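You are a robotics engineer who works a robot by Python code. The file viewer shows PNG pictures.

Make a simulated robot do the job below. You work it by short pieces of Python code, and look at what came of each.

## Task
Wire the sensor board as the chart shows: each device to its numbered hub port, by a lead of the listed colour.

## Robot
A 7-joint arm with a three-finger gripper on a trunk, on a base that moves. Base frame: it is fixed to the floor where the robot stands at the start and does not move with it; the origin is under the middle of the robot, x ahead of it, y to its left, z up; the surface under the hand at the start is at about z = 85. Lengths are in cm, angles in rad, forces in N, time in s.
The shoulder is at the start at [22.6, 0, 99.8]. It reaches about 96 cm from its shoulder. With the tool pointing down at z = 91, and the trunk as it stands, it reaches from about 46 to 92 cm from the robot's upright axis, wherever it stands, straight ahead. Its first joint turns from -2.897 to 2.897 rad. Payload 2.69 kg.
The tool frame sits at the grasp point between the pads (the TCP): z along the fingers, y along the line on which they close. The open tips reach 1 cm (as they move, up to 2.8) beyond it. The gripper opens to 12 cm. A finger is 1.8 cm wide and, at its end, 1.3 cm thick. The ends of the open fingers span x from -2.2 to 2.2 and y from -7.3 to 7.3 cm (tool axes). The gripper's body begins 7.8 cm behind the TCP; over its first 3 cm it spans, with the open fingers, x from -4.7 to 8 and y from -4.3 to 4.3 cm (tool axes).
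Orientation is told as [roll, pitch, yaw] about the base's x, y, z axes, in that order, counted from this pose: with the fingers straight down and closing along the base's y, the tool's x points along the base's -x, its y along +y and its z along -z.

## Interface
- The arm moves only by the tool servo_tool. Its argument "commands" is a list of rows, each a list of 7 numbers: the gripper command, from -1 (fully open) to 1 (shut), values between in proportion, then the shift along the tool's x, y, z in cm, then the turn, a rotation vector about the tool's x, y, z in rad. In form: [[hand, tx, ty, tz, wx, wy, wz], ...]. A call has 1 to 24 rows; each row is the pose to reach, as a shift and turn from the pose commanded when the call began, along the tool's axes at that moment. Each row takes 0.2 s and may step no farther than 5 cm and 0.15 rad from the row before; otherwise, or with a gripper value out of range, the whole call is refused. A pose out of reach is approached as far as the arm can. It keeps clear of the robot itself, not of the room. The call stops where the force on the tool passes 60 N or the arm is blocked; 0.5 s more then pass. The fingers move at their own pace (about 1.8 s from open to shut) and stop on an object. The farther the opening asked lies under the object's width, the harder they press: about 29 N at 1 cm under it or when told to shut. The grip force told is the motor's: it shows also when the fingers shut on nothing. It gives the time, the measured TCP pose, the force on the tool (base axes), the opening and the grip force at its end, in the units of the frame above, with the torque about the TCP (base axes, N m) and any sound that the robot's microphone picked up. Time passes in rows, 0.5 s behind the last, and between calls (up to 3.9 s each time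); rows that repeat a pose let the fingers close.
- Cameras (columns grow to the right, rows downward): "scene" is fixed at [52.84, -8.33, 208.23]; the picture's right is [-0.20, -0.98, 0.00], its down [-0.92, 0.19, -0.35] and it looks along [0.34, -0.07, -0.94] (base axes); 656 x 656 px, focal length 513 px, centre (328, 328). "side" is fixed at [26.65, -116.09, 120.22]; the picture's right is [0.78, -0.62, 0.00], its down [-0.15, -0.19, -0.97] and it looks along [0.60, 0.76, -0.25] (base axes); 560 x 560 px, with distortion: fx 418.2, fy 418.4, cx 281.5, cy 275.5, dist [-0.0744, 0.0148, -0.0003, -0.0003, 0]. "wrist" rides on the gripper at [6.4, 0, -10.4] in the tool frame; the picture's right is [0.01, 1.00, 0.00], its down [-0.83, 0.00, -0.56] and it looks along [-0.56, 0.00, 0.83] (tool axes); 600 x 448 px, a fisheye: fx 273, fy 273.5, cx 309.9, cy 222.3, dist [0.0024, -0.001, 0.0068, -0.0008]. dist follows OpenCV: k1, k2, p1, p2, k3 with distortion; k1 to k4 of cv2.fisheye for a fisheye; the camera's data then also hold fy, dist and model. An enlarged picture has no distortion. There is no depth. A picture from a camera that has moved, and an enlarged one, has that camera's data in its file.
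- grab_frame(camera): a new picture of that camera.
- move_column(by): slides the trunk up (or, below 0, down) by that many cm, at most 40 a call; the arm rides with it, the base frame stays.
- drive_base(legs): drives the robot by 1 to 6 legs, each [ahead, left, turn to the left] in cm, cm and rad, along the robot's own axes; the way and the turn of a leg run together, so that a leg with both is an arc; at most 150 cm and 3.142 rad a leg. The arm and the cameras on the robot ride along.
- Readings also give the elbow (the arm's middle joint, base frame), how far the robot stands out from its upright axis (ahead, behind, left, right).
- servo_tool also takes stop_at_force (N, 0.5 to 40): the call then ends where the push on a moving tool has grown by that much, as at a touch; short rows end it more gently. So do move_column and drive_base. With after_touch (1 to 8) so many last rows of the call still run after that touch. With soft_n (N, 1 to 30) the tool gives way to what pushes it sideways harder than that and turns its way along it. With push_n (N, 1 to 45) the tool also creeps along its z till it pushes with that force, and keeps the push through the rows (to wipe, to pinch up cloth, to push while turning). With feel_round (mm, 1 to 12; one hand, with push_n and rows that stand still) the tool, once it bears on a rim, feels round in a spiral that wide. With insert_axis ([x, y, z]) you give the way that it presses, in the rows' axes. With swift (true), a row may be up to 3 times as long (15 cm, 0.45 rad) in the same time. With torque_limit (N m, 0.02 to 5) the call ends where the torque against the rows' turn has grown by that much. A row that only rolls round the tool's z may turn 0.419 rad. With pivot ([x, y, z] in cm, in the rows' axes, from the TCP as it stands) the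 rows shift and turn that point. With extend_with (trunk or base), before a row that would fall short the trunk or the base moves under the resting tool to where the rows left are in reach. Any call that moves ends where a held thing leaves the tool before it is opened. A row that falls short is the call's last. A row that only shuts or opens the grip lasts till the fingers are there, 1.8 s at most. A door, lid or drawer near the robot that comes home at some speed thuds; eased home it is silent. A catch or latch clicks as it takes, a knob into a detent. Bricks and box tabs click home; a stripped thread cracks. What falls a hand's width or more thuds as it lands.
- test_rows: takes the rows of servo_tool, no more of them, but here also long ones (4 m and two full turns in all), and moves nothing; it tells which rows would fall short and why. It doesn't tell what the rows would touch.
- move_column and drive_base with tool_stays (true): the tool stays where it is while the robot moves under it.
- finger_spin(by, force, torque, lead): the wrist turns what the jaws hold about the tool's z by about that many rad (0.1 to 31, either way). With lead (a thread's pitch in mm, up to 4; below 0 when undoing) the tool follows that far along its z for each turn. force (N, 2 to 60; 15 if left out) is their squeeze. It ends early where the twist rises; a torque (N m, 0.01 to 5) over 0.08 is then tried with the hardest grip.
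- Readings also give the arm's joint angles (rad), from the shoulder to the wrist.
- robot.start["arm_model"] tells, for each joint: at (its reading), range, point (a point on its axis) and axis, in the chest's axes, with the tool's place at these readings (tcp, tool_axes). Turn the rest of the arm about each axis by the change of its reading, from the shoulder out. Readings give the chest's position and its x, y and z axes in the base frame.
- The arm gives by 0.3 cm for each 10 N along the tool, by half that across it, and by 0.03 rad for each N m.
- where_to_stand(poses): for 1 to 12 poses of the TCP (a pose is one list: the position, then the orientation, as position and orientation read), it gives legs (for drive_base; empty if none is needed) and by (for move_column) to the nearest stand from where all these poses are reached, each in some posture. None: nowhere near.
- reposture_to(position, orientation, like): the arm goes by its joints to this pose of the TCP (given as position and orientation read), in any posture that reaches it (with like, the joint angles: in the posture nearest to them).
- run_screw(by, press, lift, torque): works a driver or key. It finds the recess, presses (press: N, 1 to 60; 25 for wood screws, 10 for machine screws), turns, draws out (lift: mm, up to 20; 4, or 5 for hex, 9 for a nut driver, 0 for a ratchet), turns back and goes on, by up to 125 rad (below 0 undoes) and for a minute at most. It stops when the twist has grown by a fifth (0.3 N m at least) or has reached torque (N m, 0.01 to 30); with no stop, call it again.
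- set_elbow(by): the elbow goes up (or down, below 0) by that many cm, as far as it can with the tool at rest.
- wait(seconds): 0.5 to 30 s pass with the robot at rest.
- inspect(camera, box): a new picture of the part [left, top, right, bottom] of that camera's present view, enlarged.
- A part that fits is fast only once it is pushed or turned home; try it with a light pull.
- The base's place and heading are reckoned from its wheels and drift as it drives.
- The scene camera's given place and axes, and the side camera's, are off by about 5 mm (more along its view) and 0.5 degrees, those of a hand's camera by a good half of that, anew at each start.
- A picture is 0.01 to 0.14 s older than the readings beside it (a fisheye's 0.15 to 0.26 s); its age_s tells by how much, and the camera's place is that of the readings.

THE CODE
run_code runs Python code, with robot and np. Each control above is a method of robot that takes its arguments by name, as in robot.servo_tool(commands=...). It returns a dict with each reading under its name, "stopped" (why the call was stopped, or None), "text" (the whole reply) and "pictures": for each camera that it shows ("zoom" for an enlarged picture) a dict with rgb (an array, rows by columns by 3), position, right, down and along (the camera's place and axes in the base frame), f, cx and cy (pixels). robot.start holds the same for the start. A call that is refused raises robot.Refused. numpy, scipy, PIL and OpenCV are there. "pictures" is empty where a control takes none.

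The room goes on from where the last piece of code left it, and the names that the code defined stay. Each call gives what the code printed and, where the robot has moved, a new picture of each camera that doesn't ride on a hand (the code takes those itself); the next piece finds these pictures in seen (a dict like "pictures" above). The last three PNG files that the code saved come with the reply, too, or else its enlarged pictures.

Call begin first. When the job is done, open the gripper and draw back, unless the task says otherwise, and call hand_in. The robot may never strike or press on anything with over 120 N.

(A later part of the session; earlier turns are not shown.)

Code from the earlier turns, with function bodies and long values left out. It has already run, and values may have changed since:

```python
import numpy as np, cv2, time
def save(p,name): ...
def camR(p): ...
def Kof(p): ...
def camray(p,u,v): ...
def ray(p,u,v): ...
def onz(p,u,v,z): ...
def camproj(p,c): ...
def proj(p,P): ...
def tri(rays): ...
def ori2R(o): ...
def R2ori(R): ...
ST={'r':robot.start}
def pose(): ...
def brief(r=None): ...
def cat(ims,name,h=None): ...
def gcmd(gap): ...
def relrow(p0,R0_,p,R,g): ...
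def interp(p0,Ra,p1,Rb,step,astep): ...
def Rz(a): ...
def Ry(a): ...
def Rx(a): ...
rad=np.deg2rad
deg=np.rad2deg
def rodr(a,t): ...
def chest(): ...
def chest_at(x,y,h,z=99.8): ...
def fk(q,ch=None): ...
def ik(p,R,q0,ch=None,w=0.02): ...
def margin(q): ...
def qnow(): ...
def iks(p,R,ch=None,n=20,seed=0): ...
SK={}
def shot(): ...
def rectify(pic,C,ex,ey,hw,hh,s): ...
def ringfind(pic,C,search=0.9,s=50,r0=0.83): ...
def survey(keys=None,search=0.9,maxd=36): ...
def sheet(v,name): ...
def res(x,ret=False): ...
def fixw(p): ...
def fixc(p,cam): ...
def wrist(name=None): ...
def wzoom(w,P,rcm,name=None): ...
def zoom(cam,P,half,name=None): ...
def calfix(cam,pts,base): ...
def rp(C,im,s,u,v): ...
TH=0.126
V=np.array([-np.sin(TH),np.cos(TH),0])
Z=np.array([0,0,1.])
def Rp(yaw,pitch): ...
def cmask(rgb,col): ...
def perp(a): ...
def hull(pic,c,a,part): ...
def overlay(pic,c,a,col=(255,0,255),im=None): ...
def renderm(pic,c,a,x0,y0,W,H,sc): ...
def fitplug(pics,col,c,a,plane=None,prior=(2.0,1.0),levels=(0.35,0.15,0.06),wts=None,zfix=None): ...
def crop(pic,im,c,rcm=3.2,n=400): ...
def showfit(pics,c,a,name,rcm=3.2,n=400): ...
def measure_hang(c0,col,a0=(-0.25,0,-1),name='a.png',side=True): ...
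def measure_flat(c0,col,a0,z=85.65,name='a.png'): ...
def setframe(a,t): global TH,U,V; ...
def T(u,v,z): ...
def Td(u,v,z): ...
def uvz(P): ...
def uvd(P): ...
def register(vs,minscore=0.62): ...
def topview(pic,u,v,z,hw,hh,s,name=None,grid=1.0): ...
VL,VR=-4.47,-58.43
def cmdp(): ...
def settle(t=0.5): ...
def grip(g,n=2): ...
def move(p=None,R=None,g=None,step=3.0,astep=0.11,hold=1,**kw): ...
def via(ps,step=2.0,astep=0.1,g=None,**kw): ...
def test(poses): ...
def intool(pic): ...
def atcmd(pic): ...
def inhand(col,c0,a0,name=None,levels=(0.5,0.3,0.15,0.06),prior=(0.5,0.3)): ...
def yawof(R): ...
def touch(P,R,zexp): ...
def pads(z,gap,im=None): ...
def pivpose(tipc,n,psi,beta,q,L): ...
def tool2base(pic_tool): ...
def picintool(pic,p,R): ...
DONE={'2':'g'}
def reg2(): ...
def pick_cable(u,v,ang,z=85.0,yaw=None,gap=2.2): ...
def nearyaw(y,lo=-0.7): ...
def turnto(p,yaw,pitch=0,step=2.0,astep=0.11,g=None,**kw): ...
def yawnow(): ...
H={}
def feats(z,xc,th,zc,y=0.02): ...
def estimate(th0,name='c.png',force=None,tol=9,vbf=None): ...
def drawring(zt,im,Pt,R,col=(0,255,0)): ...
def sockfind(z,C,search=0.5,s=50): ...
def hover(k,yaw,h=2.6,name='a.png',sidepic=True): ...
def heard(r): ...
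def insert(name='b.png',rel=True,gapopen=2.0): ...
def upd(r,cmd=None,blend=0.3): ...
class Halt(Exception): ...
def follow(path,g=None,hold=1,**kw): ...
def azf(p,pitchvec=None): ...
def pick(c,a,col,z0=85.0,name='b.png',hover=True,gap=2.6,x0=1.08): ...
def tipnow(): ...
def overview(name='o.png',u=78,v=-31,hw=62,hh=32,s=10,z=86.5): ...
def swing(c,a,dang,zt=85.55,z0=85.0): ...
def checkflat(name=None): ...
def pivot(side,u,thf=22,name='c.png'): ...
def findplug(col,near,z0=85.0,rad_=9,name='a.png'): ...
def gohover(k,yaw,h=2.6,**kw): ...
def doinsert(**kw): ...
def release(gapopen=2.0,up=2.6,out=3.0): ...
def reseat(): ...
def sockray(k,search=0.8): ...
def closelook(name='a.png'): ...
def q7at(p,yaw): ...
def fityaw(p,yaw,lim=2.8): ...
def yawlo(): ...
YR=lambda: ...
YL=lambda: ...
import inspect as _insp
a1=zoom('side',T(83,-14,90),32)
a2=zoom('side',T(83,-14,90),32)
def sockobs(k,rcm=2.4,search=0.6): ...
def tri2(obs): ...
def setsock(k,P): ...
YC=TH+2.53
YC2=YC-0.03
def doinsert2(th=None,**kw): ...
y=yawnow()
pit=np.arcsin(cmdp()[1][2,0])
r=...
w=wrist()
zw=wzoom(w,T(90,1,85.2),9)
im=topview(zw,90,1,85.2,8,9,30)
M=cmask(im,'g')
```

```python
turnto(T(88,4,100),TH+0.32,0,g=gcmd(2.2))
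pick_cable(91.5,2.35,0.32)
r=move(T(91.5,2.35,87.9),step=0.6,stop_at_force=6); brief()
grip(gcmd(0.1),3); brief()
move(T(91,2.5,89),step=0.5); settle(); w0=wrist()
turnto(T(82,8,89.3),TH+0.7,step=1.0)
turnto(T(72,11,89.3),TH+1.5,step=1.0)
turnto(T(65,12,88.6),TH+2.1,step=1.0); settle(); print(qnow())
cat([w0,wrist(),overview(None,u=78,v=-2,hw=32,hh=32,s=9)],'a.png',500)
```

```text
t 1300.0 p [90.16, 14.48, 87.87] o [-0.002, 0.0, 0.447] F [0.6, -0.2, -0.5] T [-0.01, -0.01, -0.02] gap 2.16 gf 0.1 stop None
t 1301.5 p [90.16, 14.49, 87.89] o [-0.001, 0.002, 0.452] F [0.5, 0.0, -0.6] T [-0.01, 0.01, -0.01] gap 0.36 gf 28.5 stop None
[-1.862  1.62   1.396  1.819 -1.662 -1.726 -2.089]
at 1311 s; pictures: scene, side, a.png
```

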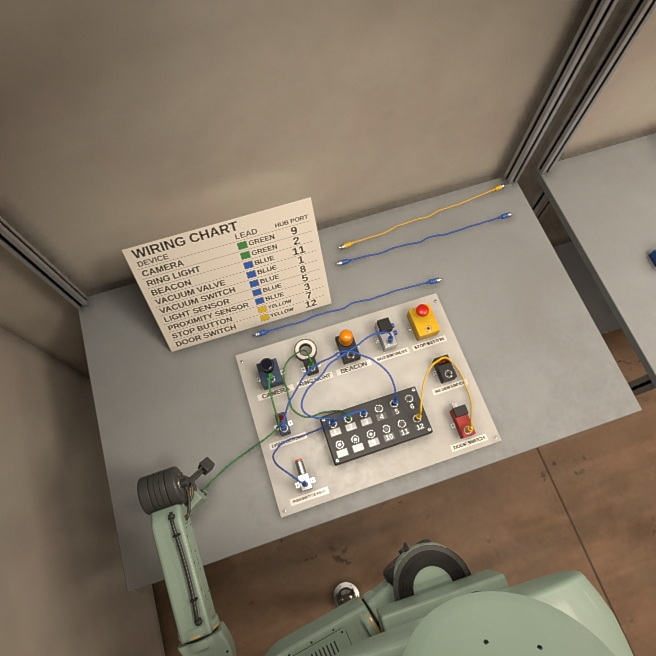

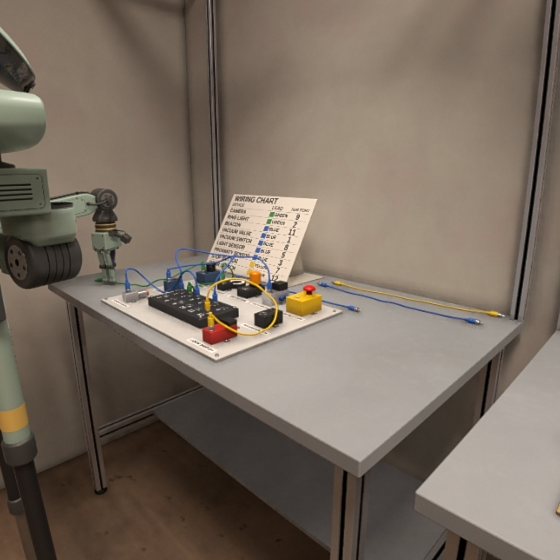

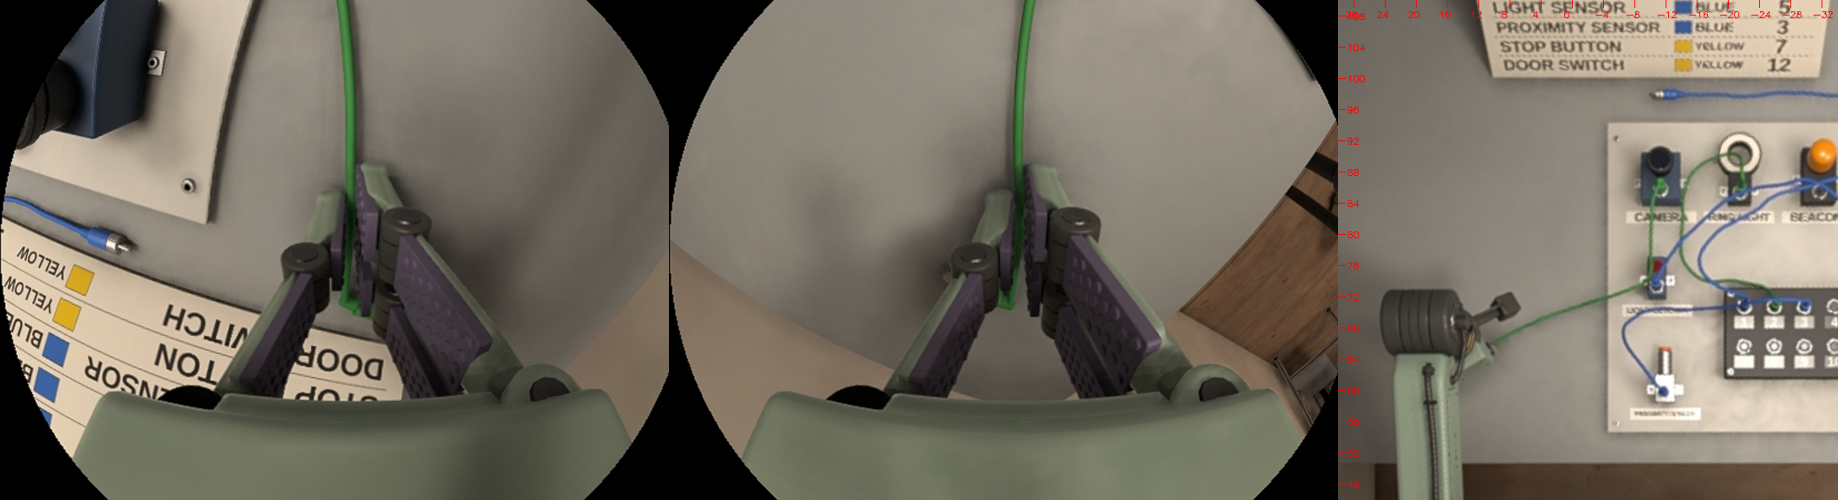

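```python
brief()
cat([zoom('scene',T(76,-10,89),24),zoom('side',T(76,-10,90),26)],'a.png',600)
```

```text
t 1311.2 p [62.67, 20.68, 88.58] o [-0.001, -0.001, 2.227] F [0.3, 0.0, 1.0] T [0.0, 0.03, -0.02] gap 0.33 gf 27.8 stop None
at 1315 s; pictures: a.png
```

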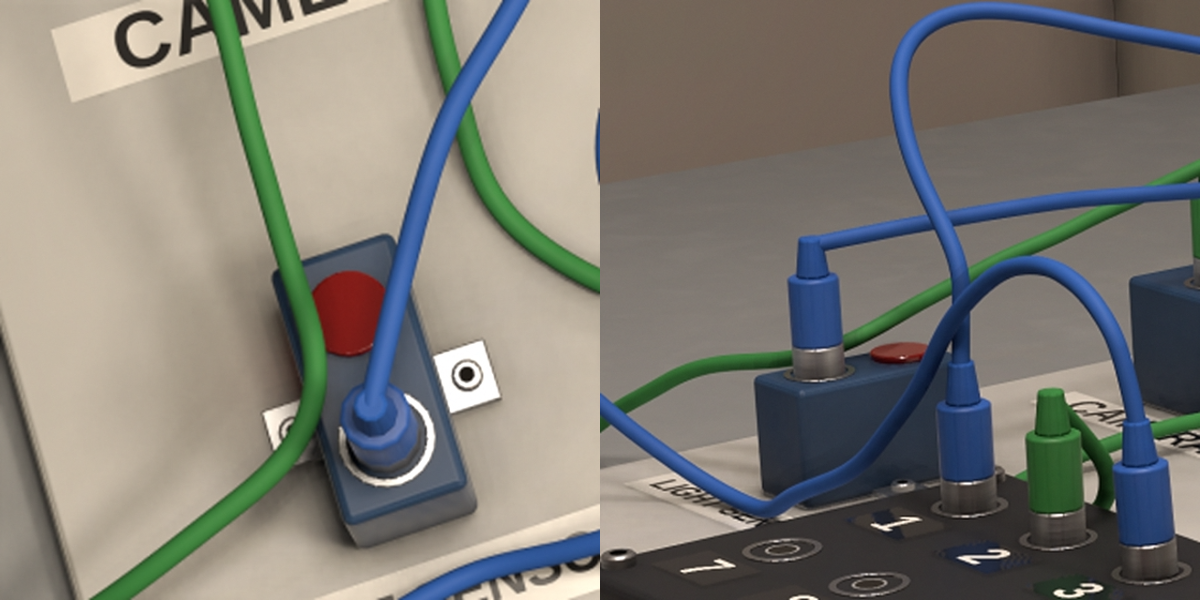

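```python
move(T(65,12,88.1),step=0.3); grip(gcmd(2.5),3); move(cmdp()[0]+Z*8,step=1.2)
turnto(T(61,18,97),TH+0.6,0,g=gcmd(5.5)); settle()
c,a=findplug('g',T(61,18,85.65),rad_=7)
```

```text
found [64.09  18.251 85.649] [0.998 0.062 0.   ] [0.83]
at 1323 s; pictures: scene, side, a.png
```

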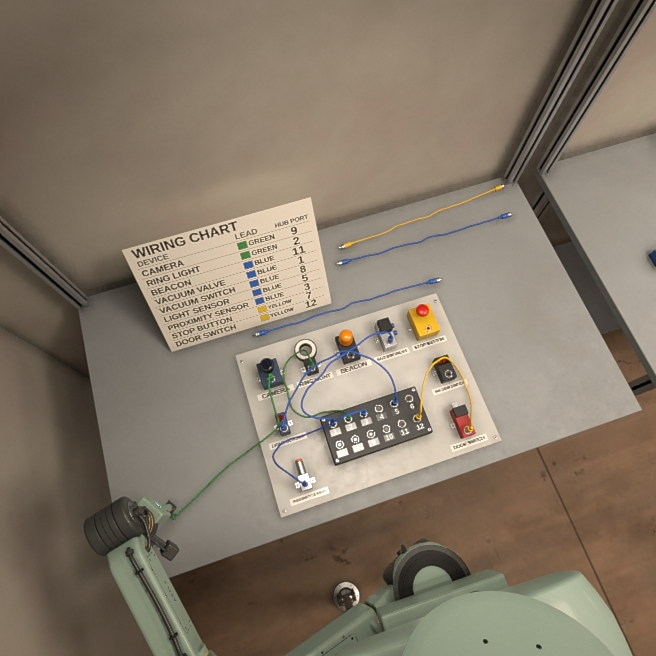

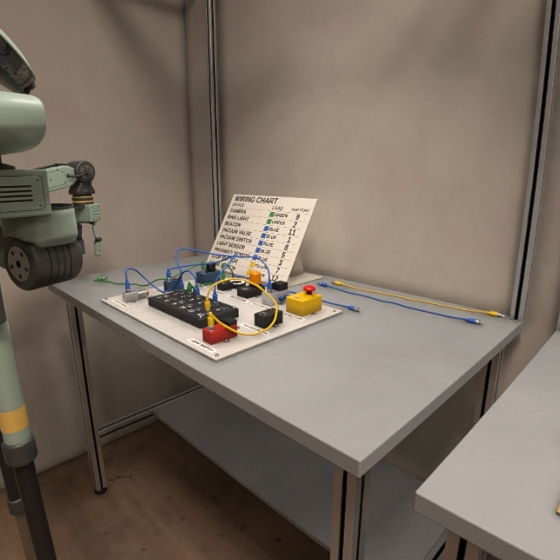

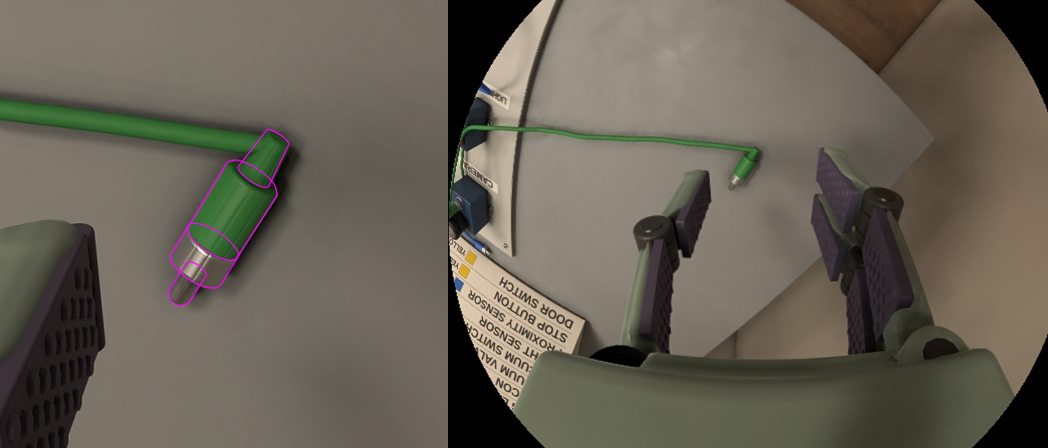

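```python
c,a=swing(c,a,1.95,np.arctan2(a[1],a[0]))
move(cmdp()[0]+Z*3,g=gcmd(5.5))
turnto(T(61,19,96.5),TH-1.0,0); settle()
c,a=findplug('g',c,rad_=6)
```

```text
STOPPED stopped in row 10: the force on the tool passed its limit at 66 N (the readings are from after the stop); the commanded pose is now the measured one
Traceback (most recent call last):
  File "code131", line 1, in <module>
    c,a=swing(c,a,1.95,np.arctan2(a[1],a[0]))
        ~~~~~^^^^^^^^^^^^^^^^^^^^^^^^^^^^^^^^
  File "code61", line 9, in swing
    turnto(P+Z*max(zt+2.8+5,min(cmdp()[0][2],100)),yaw,g=gcmd(2.2)); move(P+Z*(zt+2.8+1.5),step=1.5,hold=0); move(P+Z*(zt+2.8),step=0.7,stop_at_force=5); grip(gcmd(1.6),2)
                                                                     ~~~~^^^^^^^^^^^^^^^^^^^^^^^^^^^^^^^^^^
Halt: stopped in row 10: the force on the tool passed its limit at 66 N (the readings are from after the stop); the commanded pose is now the measured one
at 1327 s; hardest force stop 66 N; pictures: scene, side
```

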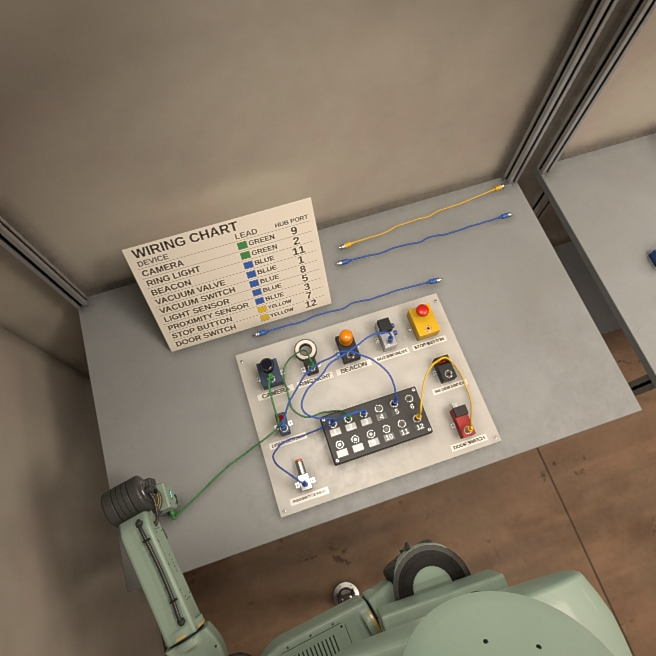

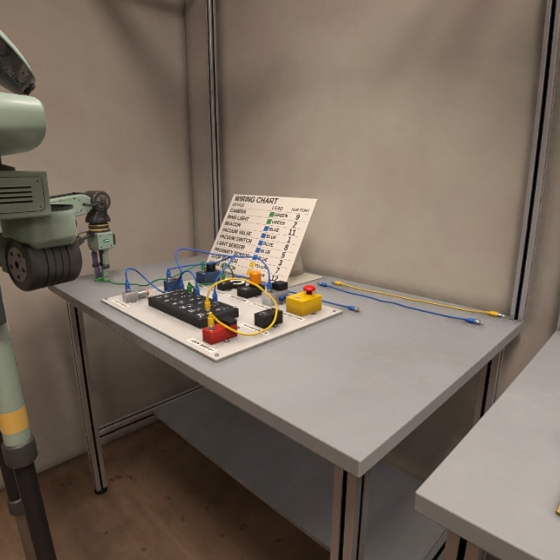

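```python
print(ST['r']['text']); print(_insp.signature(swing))
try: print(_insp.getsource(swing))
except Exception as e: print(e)
print(uvz(pose()[0]))
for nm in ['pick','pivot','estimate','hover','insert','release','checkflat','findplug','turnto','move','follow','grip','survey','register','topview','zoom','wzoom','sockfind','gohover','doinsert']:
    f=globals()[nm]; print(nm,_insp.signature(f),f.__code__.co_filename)
cat([wrist(),zoom('side',T(64,18,87),25)],'a.png',500)
```

```text
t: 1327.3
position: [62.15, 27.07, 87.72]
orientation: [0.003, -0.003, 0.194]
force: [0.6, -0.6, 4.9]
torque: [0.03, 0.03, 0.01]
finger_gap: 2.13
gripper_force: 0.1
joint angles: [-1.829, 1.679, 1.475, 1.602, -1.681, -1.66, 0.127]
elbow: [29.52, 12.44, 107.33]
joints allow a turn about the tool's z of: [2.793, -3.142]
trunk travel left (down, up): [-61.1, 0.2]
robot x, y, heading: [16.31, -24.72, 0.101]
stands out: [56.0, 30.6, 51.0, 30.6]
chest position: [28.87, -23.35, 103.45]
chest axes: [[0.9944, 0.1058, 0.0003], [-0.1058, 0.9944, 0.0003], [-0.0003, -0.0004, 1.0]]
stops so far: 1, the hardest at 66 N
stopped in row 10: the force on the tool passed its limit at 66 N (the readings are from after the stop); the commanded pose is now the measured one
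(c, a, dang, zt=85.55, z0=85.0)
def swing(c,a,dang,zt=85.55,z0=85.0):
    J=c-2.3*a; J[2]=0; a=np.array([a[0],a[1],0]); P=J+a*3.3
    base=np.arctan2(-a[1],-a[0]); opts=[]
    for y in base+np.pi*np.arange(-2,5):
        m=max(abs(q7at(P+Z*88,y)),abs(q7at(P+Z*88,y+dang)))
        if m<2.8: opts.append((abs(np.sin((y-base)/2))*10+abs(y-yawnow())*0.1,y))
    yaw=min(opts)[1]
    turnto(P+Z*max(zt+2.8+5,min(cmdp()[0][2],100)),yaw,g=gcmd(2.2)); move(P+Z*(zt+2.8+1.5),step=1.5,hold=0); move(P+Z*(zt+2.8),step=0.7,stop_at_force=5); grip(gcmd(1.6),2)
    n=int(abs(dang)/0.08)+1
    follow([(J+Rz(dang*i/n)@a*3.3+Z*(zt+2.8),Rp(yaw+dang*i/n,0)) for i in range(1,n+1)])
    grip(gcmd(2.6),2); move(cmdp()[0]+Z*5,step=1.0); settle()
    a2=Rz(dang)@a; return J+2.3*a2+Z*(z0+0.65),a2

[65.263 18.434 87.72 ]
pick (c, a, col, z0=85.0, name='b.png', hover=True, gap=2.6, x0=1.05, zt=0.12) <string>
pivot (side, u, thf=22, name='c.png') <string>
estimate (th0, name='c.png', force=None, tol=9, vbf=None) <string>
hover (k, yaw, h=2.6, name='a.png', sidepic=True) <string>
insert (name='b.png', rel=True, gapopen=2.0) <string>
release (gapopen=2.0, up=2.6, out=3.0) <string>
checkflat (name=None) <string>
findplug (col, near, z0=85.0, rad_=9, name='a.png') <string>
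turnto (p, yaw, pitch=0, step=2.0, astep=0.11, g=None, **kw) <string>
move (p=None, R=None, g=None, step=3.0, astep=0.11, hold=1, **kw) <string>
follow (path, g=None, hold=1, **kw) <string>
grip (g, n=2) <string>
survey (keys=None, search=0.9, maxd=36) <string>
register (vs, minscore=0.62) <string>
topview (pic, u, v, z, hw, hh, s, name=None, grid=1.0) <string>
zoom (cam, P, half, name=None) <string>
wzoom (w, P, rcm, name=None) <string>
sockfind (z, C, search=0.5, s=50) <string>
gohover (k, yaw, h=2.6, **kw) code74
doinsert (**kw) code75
at 1327 s; pictures: a.png
```

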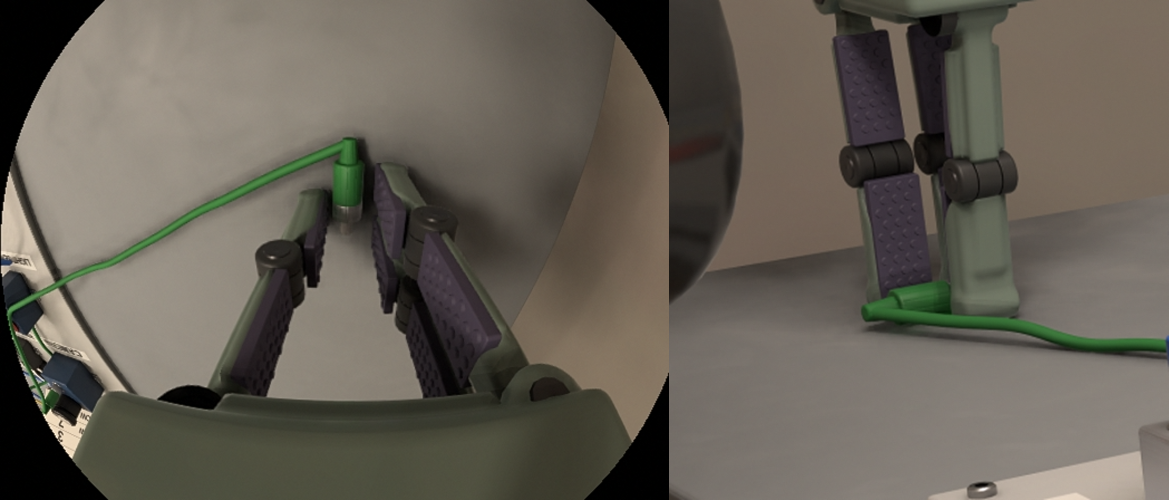

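```python
MISHAPS=['fingertips struck bare table once at 66 N (wrong height argument), t=1327']
_follow_unguarded=follow
def follow(path,g=None,hold=1,**kw):
    for p,R in path:
        if p[2]<87.15: raise Halt('guard: commanded height %.1f'%p[2])
    return _follow_unguarded(path,g,hold,**kw)
print(move.__globals__ is globals(), turnto.__globals__ is globals())
ST['cmd']=pose()
move(cmdp()[0]+Z*6,step=0.8); settle(); brief()
c,a=findplug('g',c,rad_=6)
c,a=swing(c,a,1.95)
move(cmdp()[0]+Z*3,g=gcmd(5.5))
turnto(T(61,19,96.5),TH-1.0,0); settle()
c,a=findplug('g',c,rad_=6)
```

```text
True True
t 1329.8 p [62.13, 27.06, 93.98] o [0.003, -0.003, 0.194] F [0.1, -0.1, -0.1] T [0.02, -0.01, 0.0] gap 2.17 gf 0.0 stop None
found [64.069 18.235 85.65 ] [ 0.998  0.064 -0.   ] [0.84]
found [60.894 20.075 85.648] [-0.511  0.86  -0.002] [0.95]
at 1349 s; pictures: scene, side, a.png
```

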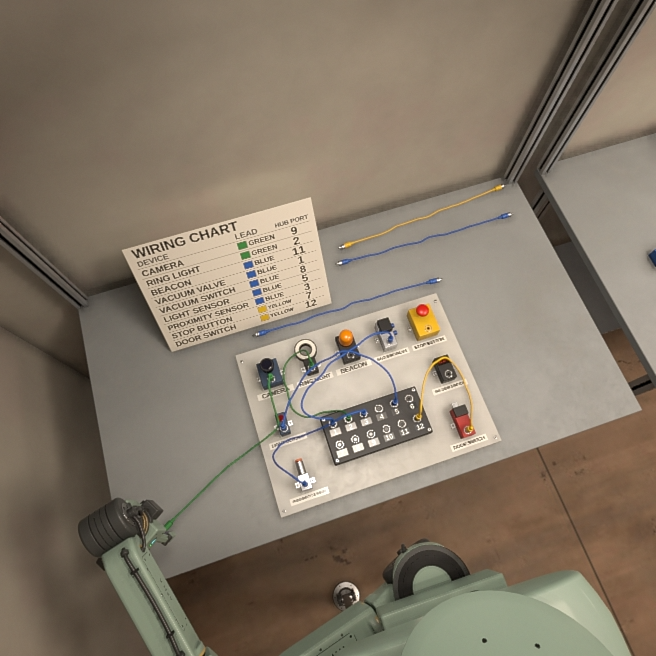

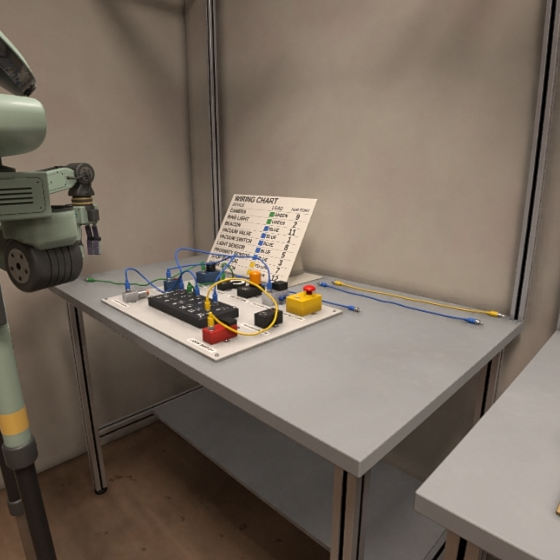

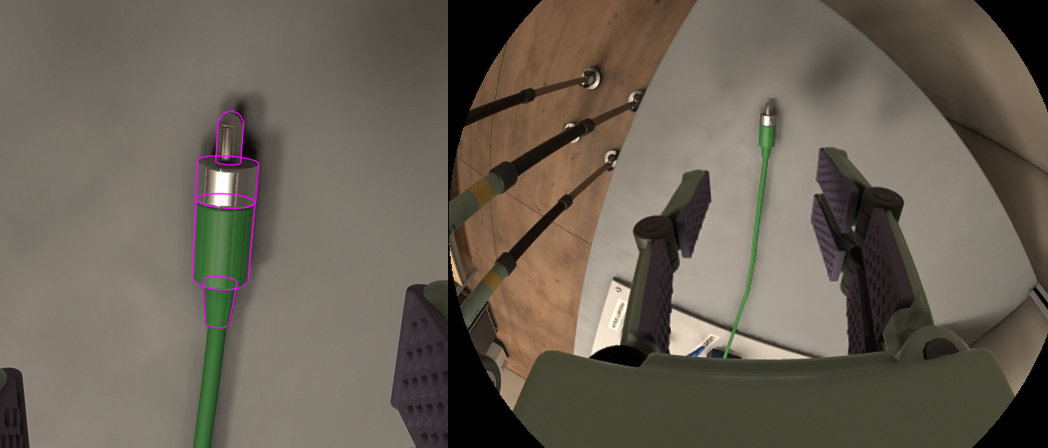

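```python
pick(c,a,'g'); grip(1,2)
y=yawnow()
turnto(T(60,15,97),y+0.6,0,step=1.2)
turnto(T(58,9,97),y+1.8,0,step=1.2)
turnto(T(57,2,92),YL(),0,step=1.0); settle(); print(qnow()); checkflat('c.png')
```

```text
flat [60.983 20.04  85.646] [-0.506  0.863  0.   ] [0.92]
zq 2.25 gap 1.28 gf 9.6 [-0.11, 0.14, -0.09] yaw off 0.0
in hand [1.058 0.019 2.25 ] [ 1.    -0.003  0.   ] [0.9] gap 1.28
[-2.084  1.681  1.253  2.211 -1.855 -1.754 -1.761]
check [1.06  0.022 2.25 ] [1. 0. 0.] [0.93] gap 1.28
at 1365 s; pictures: scene, side, b.png, c.png
```

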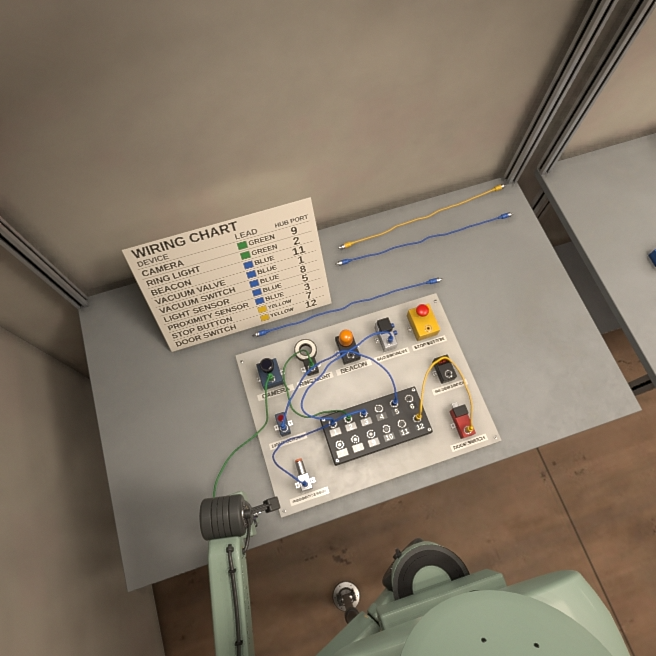

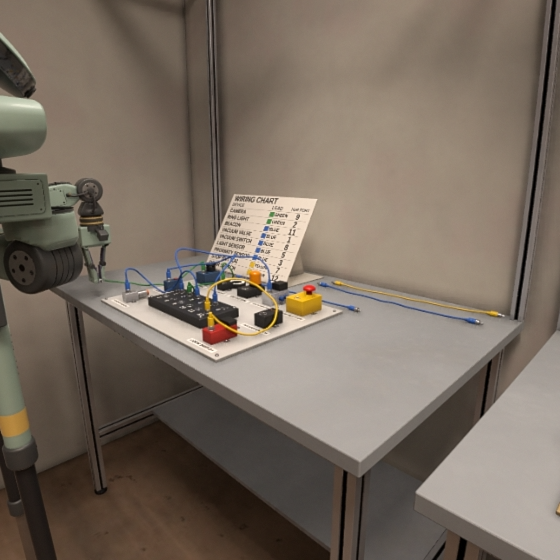

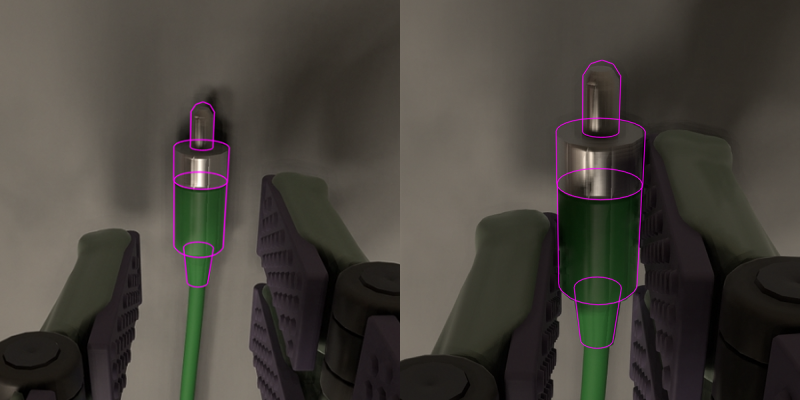

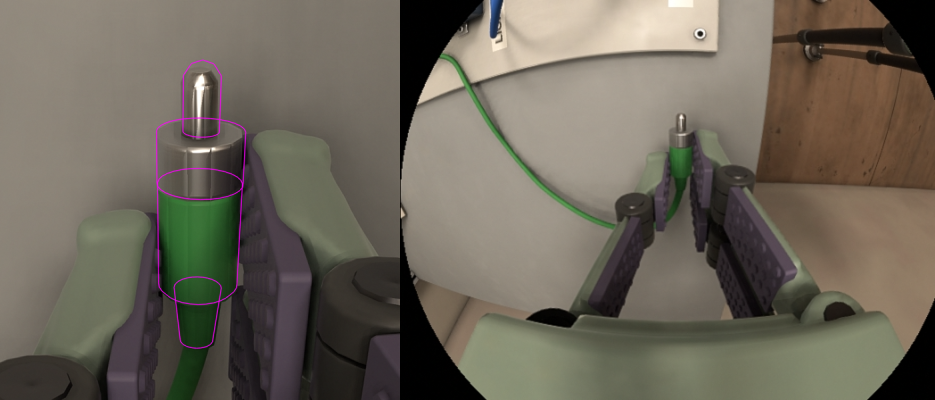

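```python
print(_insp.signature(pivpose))
def testpivot(side,u,thf):
    n=-V if side=='L' else V; tipc=T(u,VL+0.27 if side=='L' else VR-0.27,85.36)
    q=np.array([0.85,0,H['zq']]); L=H['x0']+2.3-0.27-0.85
    ps=np.linspace(65,0,5); bs=np.interp(ps,[0,30,65],[thf,25,25])
    return test([pivpose(tipc,n,rad(a),rad(b),q,L) for a,b in zip(ps,bs)])['text']
for u in (57,58.5): print(u,testpivot('L',u,16))
tip=np.array([1.4,0,4.65])
for yaw in (TH,TH+0.4,TH-0.4):
  for th in (13,17):
    Ri=Rp(yaw,-rad(th))
    print(round(yaw,2),th,test([(T(70,-10,108),Rp(TH+0.8,0)),(T(68,-29,106),Rp(yaw,0)),(SK['9']+Z*5-Ri@tip,Ri),(SK['9']-Z*2-Ri@tip,Ri)])['text'][:150])
```

```text
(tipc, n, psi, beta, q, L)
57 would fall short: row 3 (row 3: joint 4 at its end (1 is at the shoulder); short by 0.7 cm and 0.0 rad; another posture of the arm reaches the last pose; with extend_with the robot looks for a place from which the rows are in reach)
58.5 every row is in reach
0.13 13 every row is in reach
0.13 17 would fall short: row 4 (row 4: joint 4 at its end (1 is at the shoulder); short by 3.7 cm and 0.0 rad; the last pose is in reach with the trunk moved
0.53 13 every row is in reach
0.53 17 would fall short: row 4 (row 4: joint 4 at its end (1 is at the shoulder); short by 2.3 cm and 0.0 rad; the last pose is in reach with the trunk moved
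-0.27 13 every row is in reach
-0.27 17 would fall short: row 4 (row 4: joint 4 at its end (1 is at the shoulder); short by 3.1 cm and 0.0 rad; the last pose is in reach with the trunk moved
at 1365 s; pictures: scene, side
```

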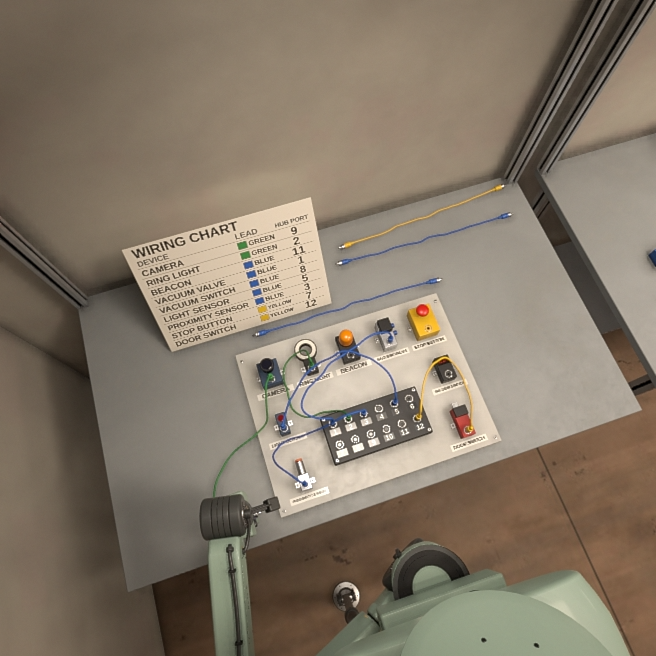

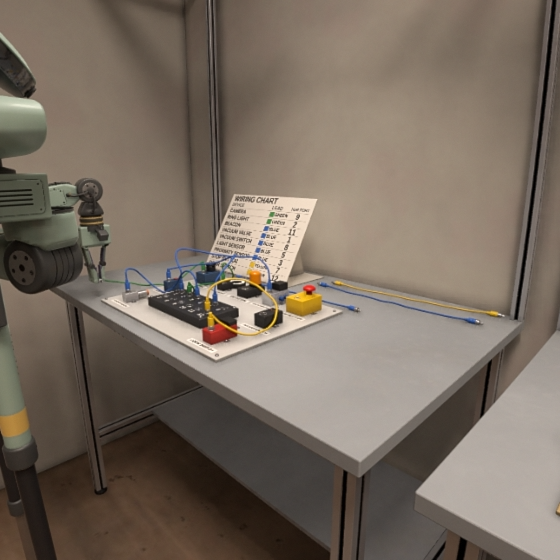

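```python
pivot('L',59.0,thf=16); brief(); print(qnow())
```

```text
check [1.052 0.016 2.25 ] [ 1.    -0.007  0.   ] [0.93] gap 1.28
pivot F [-0.9, 4.4, 1.2] [0.2, 1.1, 0.1]
gap 1.28 16.3
boundary 250.5 cone base 372.5 theta meas 10.4 used 10.4 c [0.875 0.02  2.448] tip [1.292 0.02  4.71 ]
t 1380.0 p [58.85, 4.6, 93.94] o [0.0, -0.281, 1.701] F [0.3, 0.9, -0.5] T [0.02, 0.0, -0.01] gap 1.28 gf 16.3 stop None
[-1.962  1.859  1.199  2.414 -1.792 -1.731 -2.084]
at 1380 s; pictures: scene, side, b2.png, c.png
```

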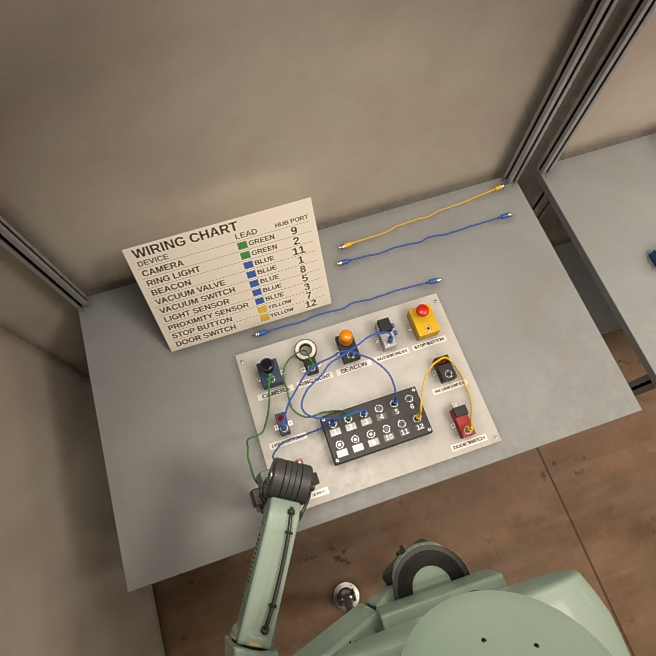

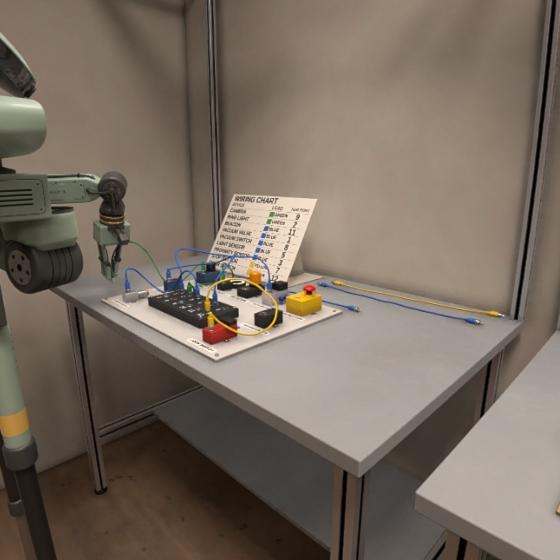

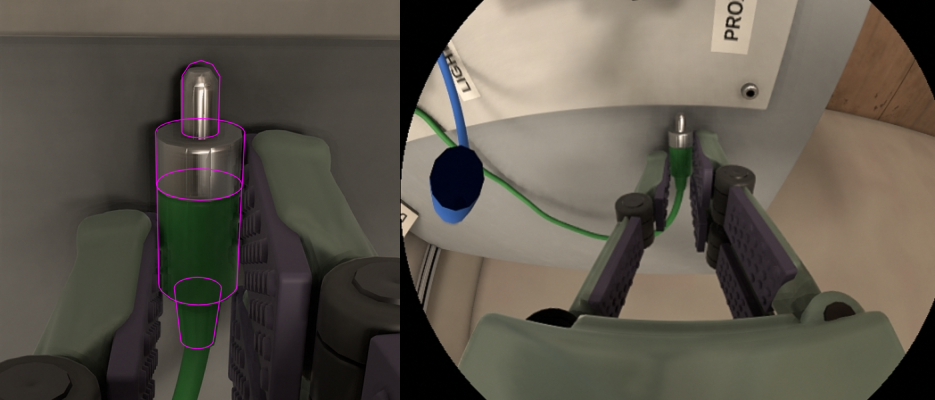

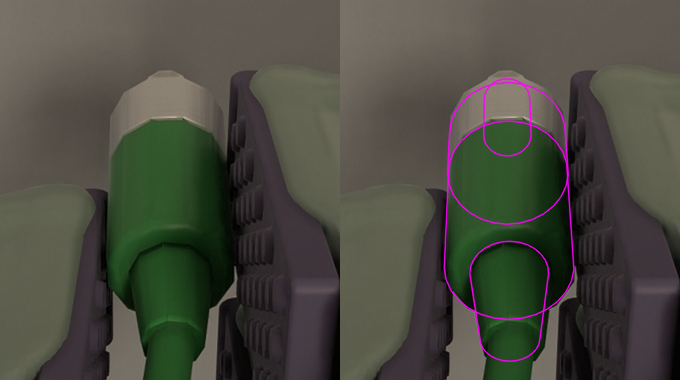

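```python
turnto(T(61,-1,104),YL(),0,step=1.0)
turnto(T(73,-6,113),YL()-0.6,0.05,step=1.3)
turnto(T(78,-26,115),TH+0.3,0.08,step=1.3); settle(); print(qnow())
a1=zoom('side',T(75,-20,102),70)
turnto(T(71,-32,109),TH,0.0,step=1.2); settle(); print(qnow())
a2=zoom('side',T(75,-20,102),70)
cat([a1,a2,wrist()],'a.png',560)
```

```text
SHORT t: 1385.3
position: [71.06, 4.4, 111.57]
orientation: [0.001, 0.037, 1.201]
force: [-0.1, -0.5, 0.5]
torque: [0.0, 0.02, 0.03]
finger_gap: 1.28
gripper_force: 16.3
joint angles: [-1.525, 1.957, 1.035, 1.679, -2.101, -2.018, -1.485]
elbow: [39.59, 10.35, 118.11]
out of reach, approached as far as the arm can: row 12 (row 12: the arm would meet the robot's body; short by 1.4 cm and 0.052 rad)
joints allow a turn about the tool's z of: [4.363, 0.0]
trunk travel left (down, up): [-60.6, 0.7]
robot x, y, heading: [16.31, -24.72, 0.101]
stands out: [62.7, 30.6, 39.6, 30.6]
chest position: [28.74, -23.25, 102.91]
chest axes: [[0.9944, 0.1058, 0.0001], [-0.1058, 0.9944, -0.0001], [-0.0001, 0.0, 1.0]]
stops so far: 1, the hardest at 66 N
Traceback (most recent call last):
  File "code137", line 2, in <module>
    turnto(T(73,-6,113),YL()-0.6,0.05,step=1.3)
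    ~~~~~~^^^^^^^^^^^^^^^^^^^^^^^^^^^^^^^^^^^^^
  File "code133", line 6, in follow
    return _follow_unguarded(path,g,hold,**kw)
Halt: short
at 1385 s; pictures: scene, side
```

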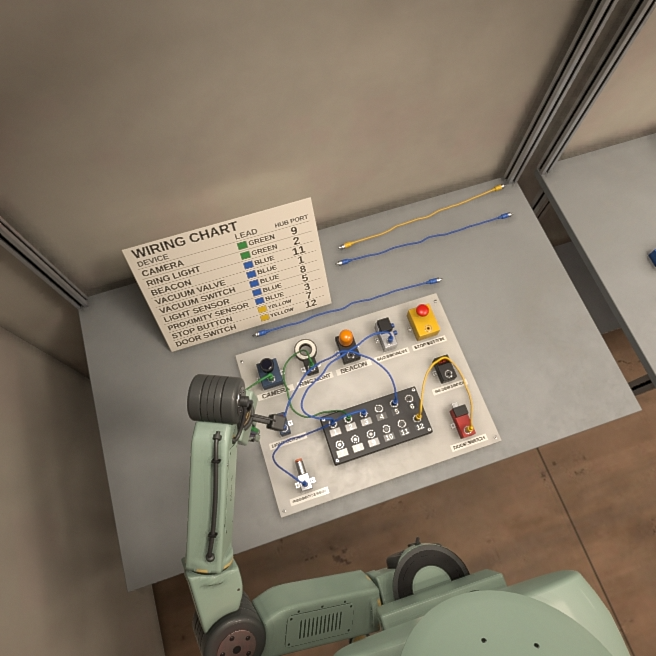

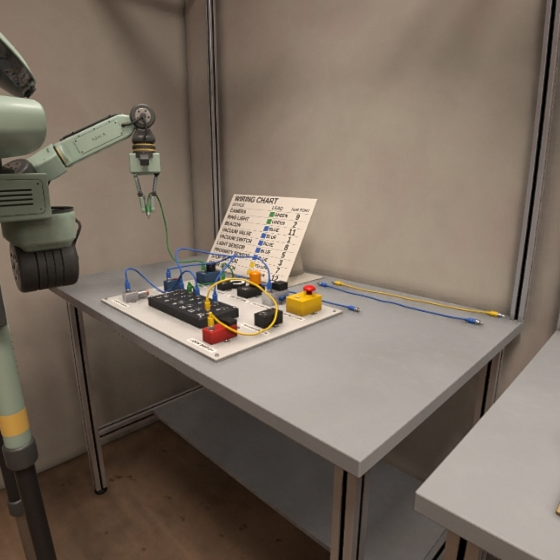

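```python
def route(pts,step=1.3,**kw):
    t=test([(p,Rp(y,pi_)) for p,y,pi_ in pts])['text']
    if 'every row' not in t: print(t); raise Halt('route')
    for p,y,pi_ in pts:
        r=turnto(p,y,pi_,step=step,**kw)
        if r['stopped']: raise Halt('touch')
    return r
route([(T(74,-9,112),YL()-0.8,-0.08),(T(78,-26,114),TH+0.3,-0.1)]); settle(); print(qnow())
a1=zoom('side',T(75,-20,102),70)
route([(T(71,-32,108),TH,-0.1)]); settle(); print(qnow())
a2=zoom('side',T(75,-20,102),70)
cat([a1,a2,wrist()],'a.png',560)
```

```text
[-1.065  2.061  1.026  1.705 -2.082 -1.929 -1.196]
[-1.061  1.965  0.963  2.037 -2.131 -1.833 -1.204]
at 1393 s; pictures: scene, side, a.png
```

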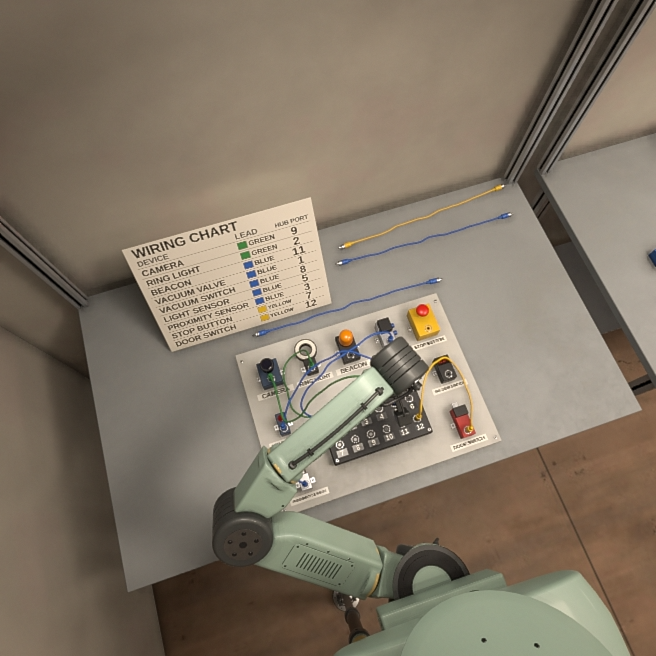

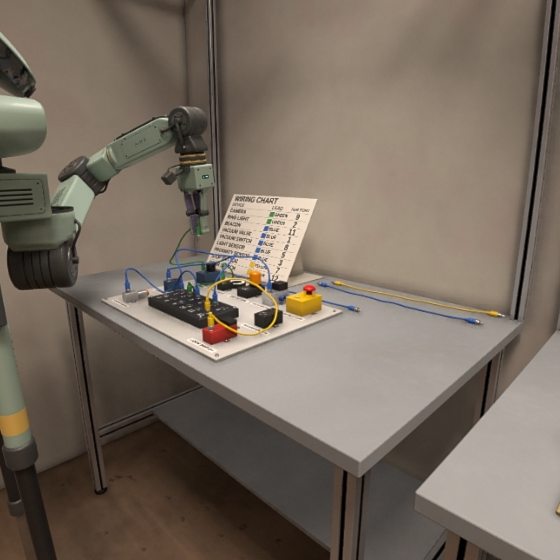

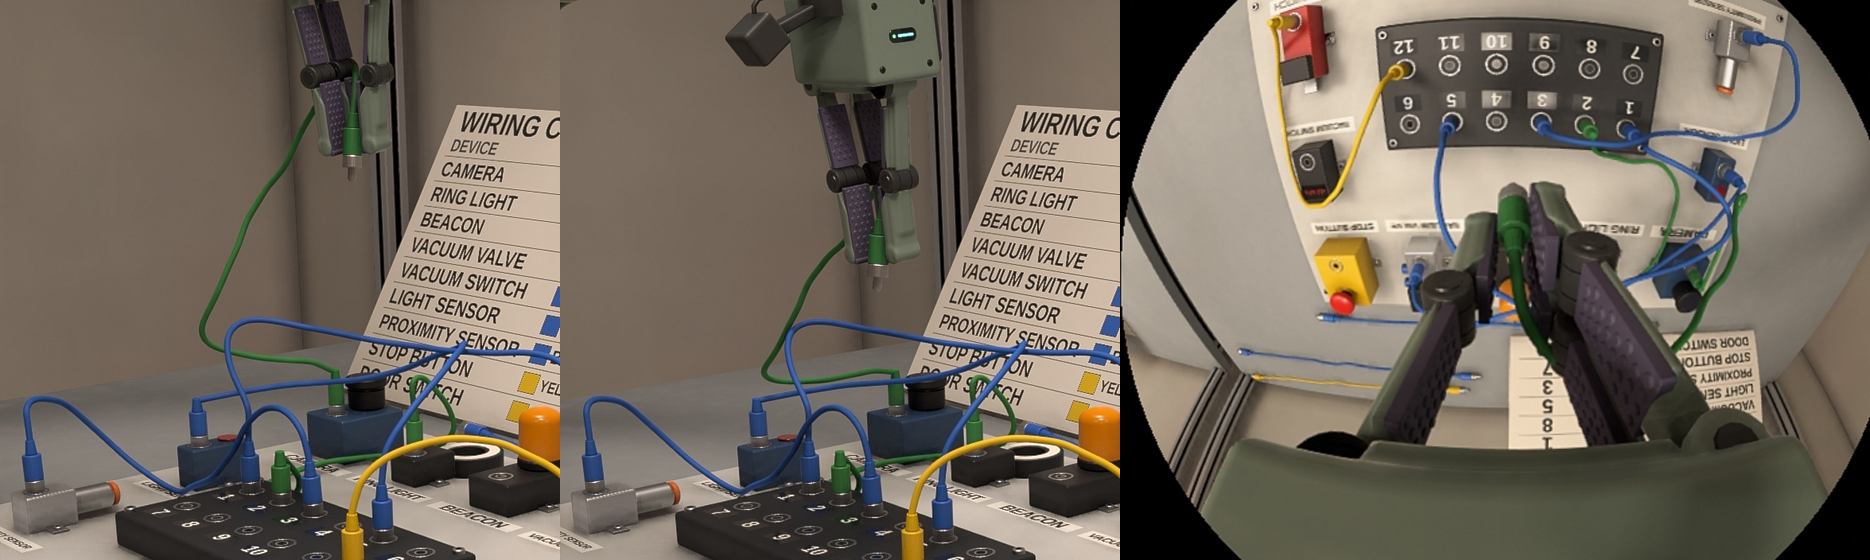

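```python
route([(T(66.5,-30,104),TH,-H['th'])])
gohover('9',TH); closelook('z.png')
```

```text
boundary 250.5 cone base 372.5 theta meas 10.4 used 10.4 c [0.875 0.02  2.448] tip [1.292 0.02  4.71 ]
socket 9 offset [-0.045 -0.034] score 0.91
t 1398.9 p [68.86, -20.39, 95.73] o [-0.004, -0.179, 0.133] F [0.5, 0.4, -0.4] T [-0.01, 0.0, 0.02] gap 1.28 gf 16.3 stop None
[-1.239  1.772  1.054  2.464 -1.929 -1.674 -1.323]
at 1399 s; pictures: scene, side, c.png, a.png, z.png
```

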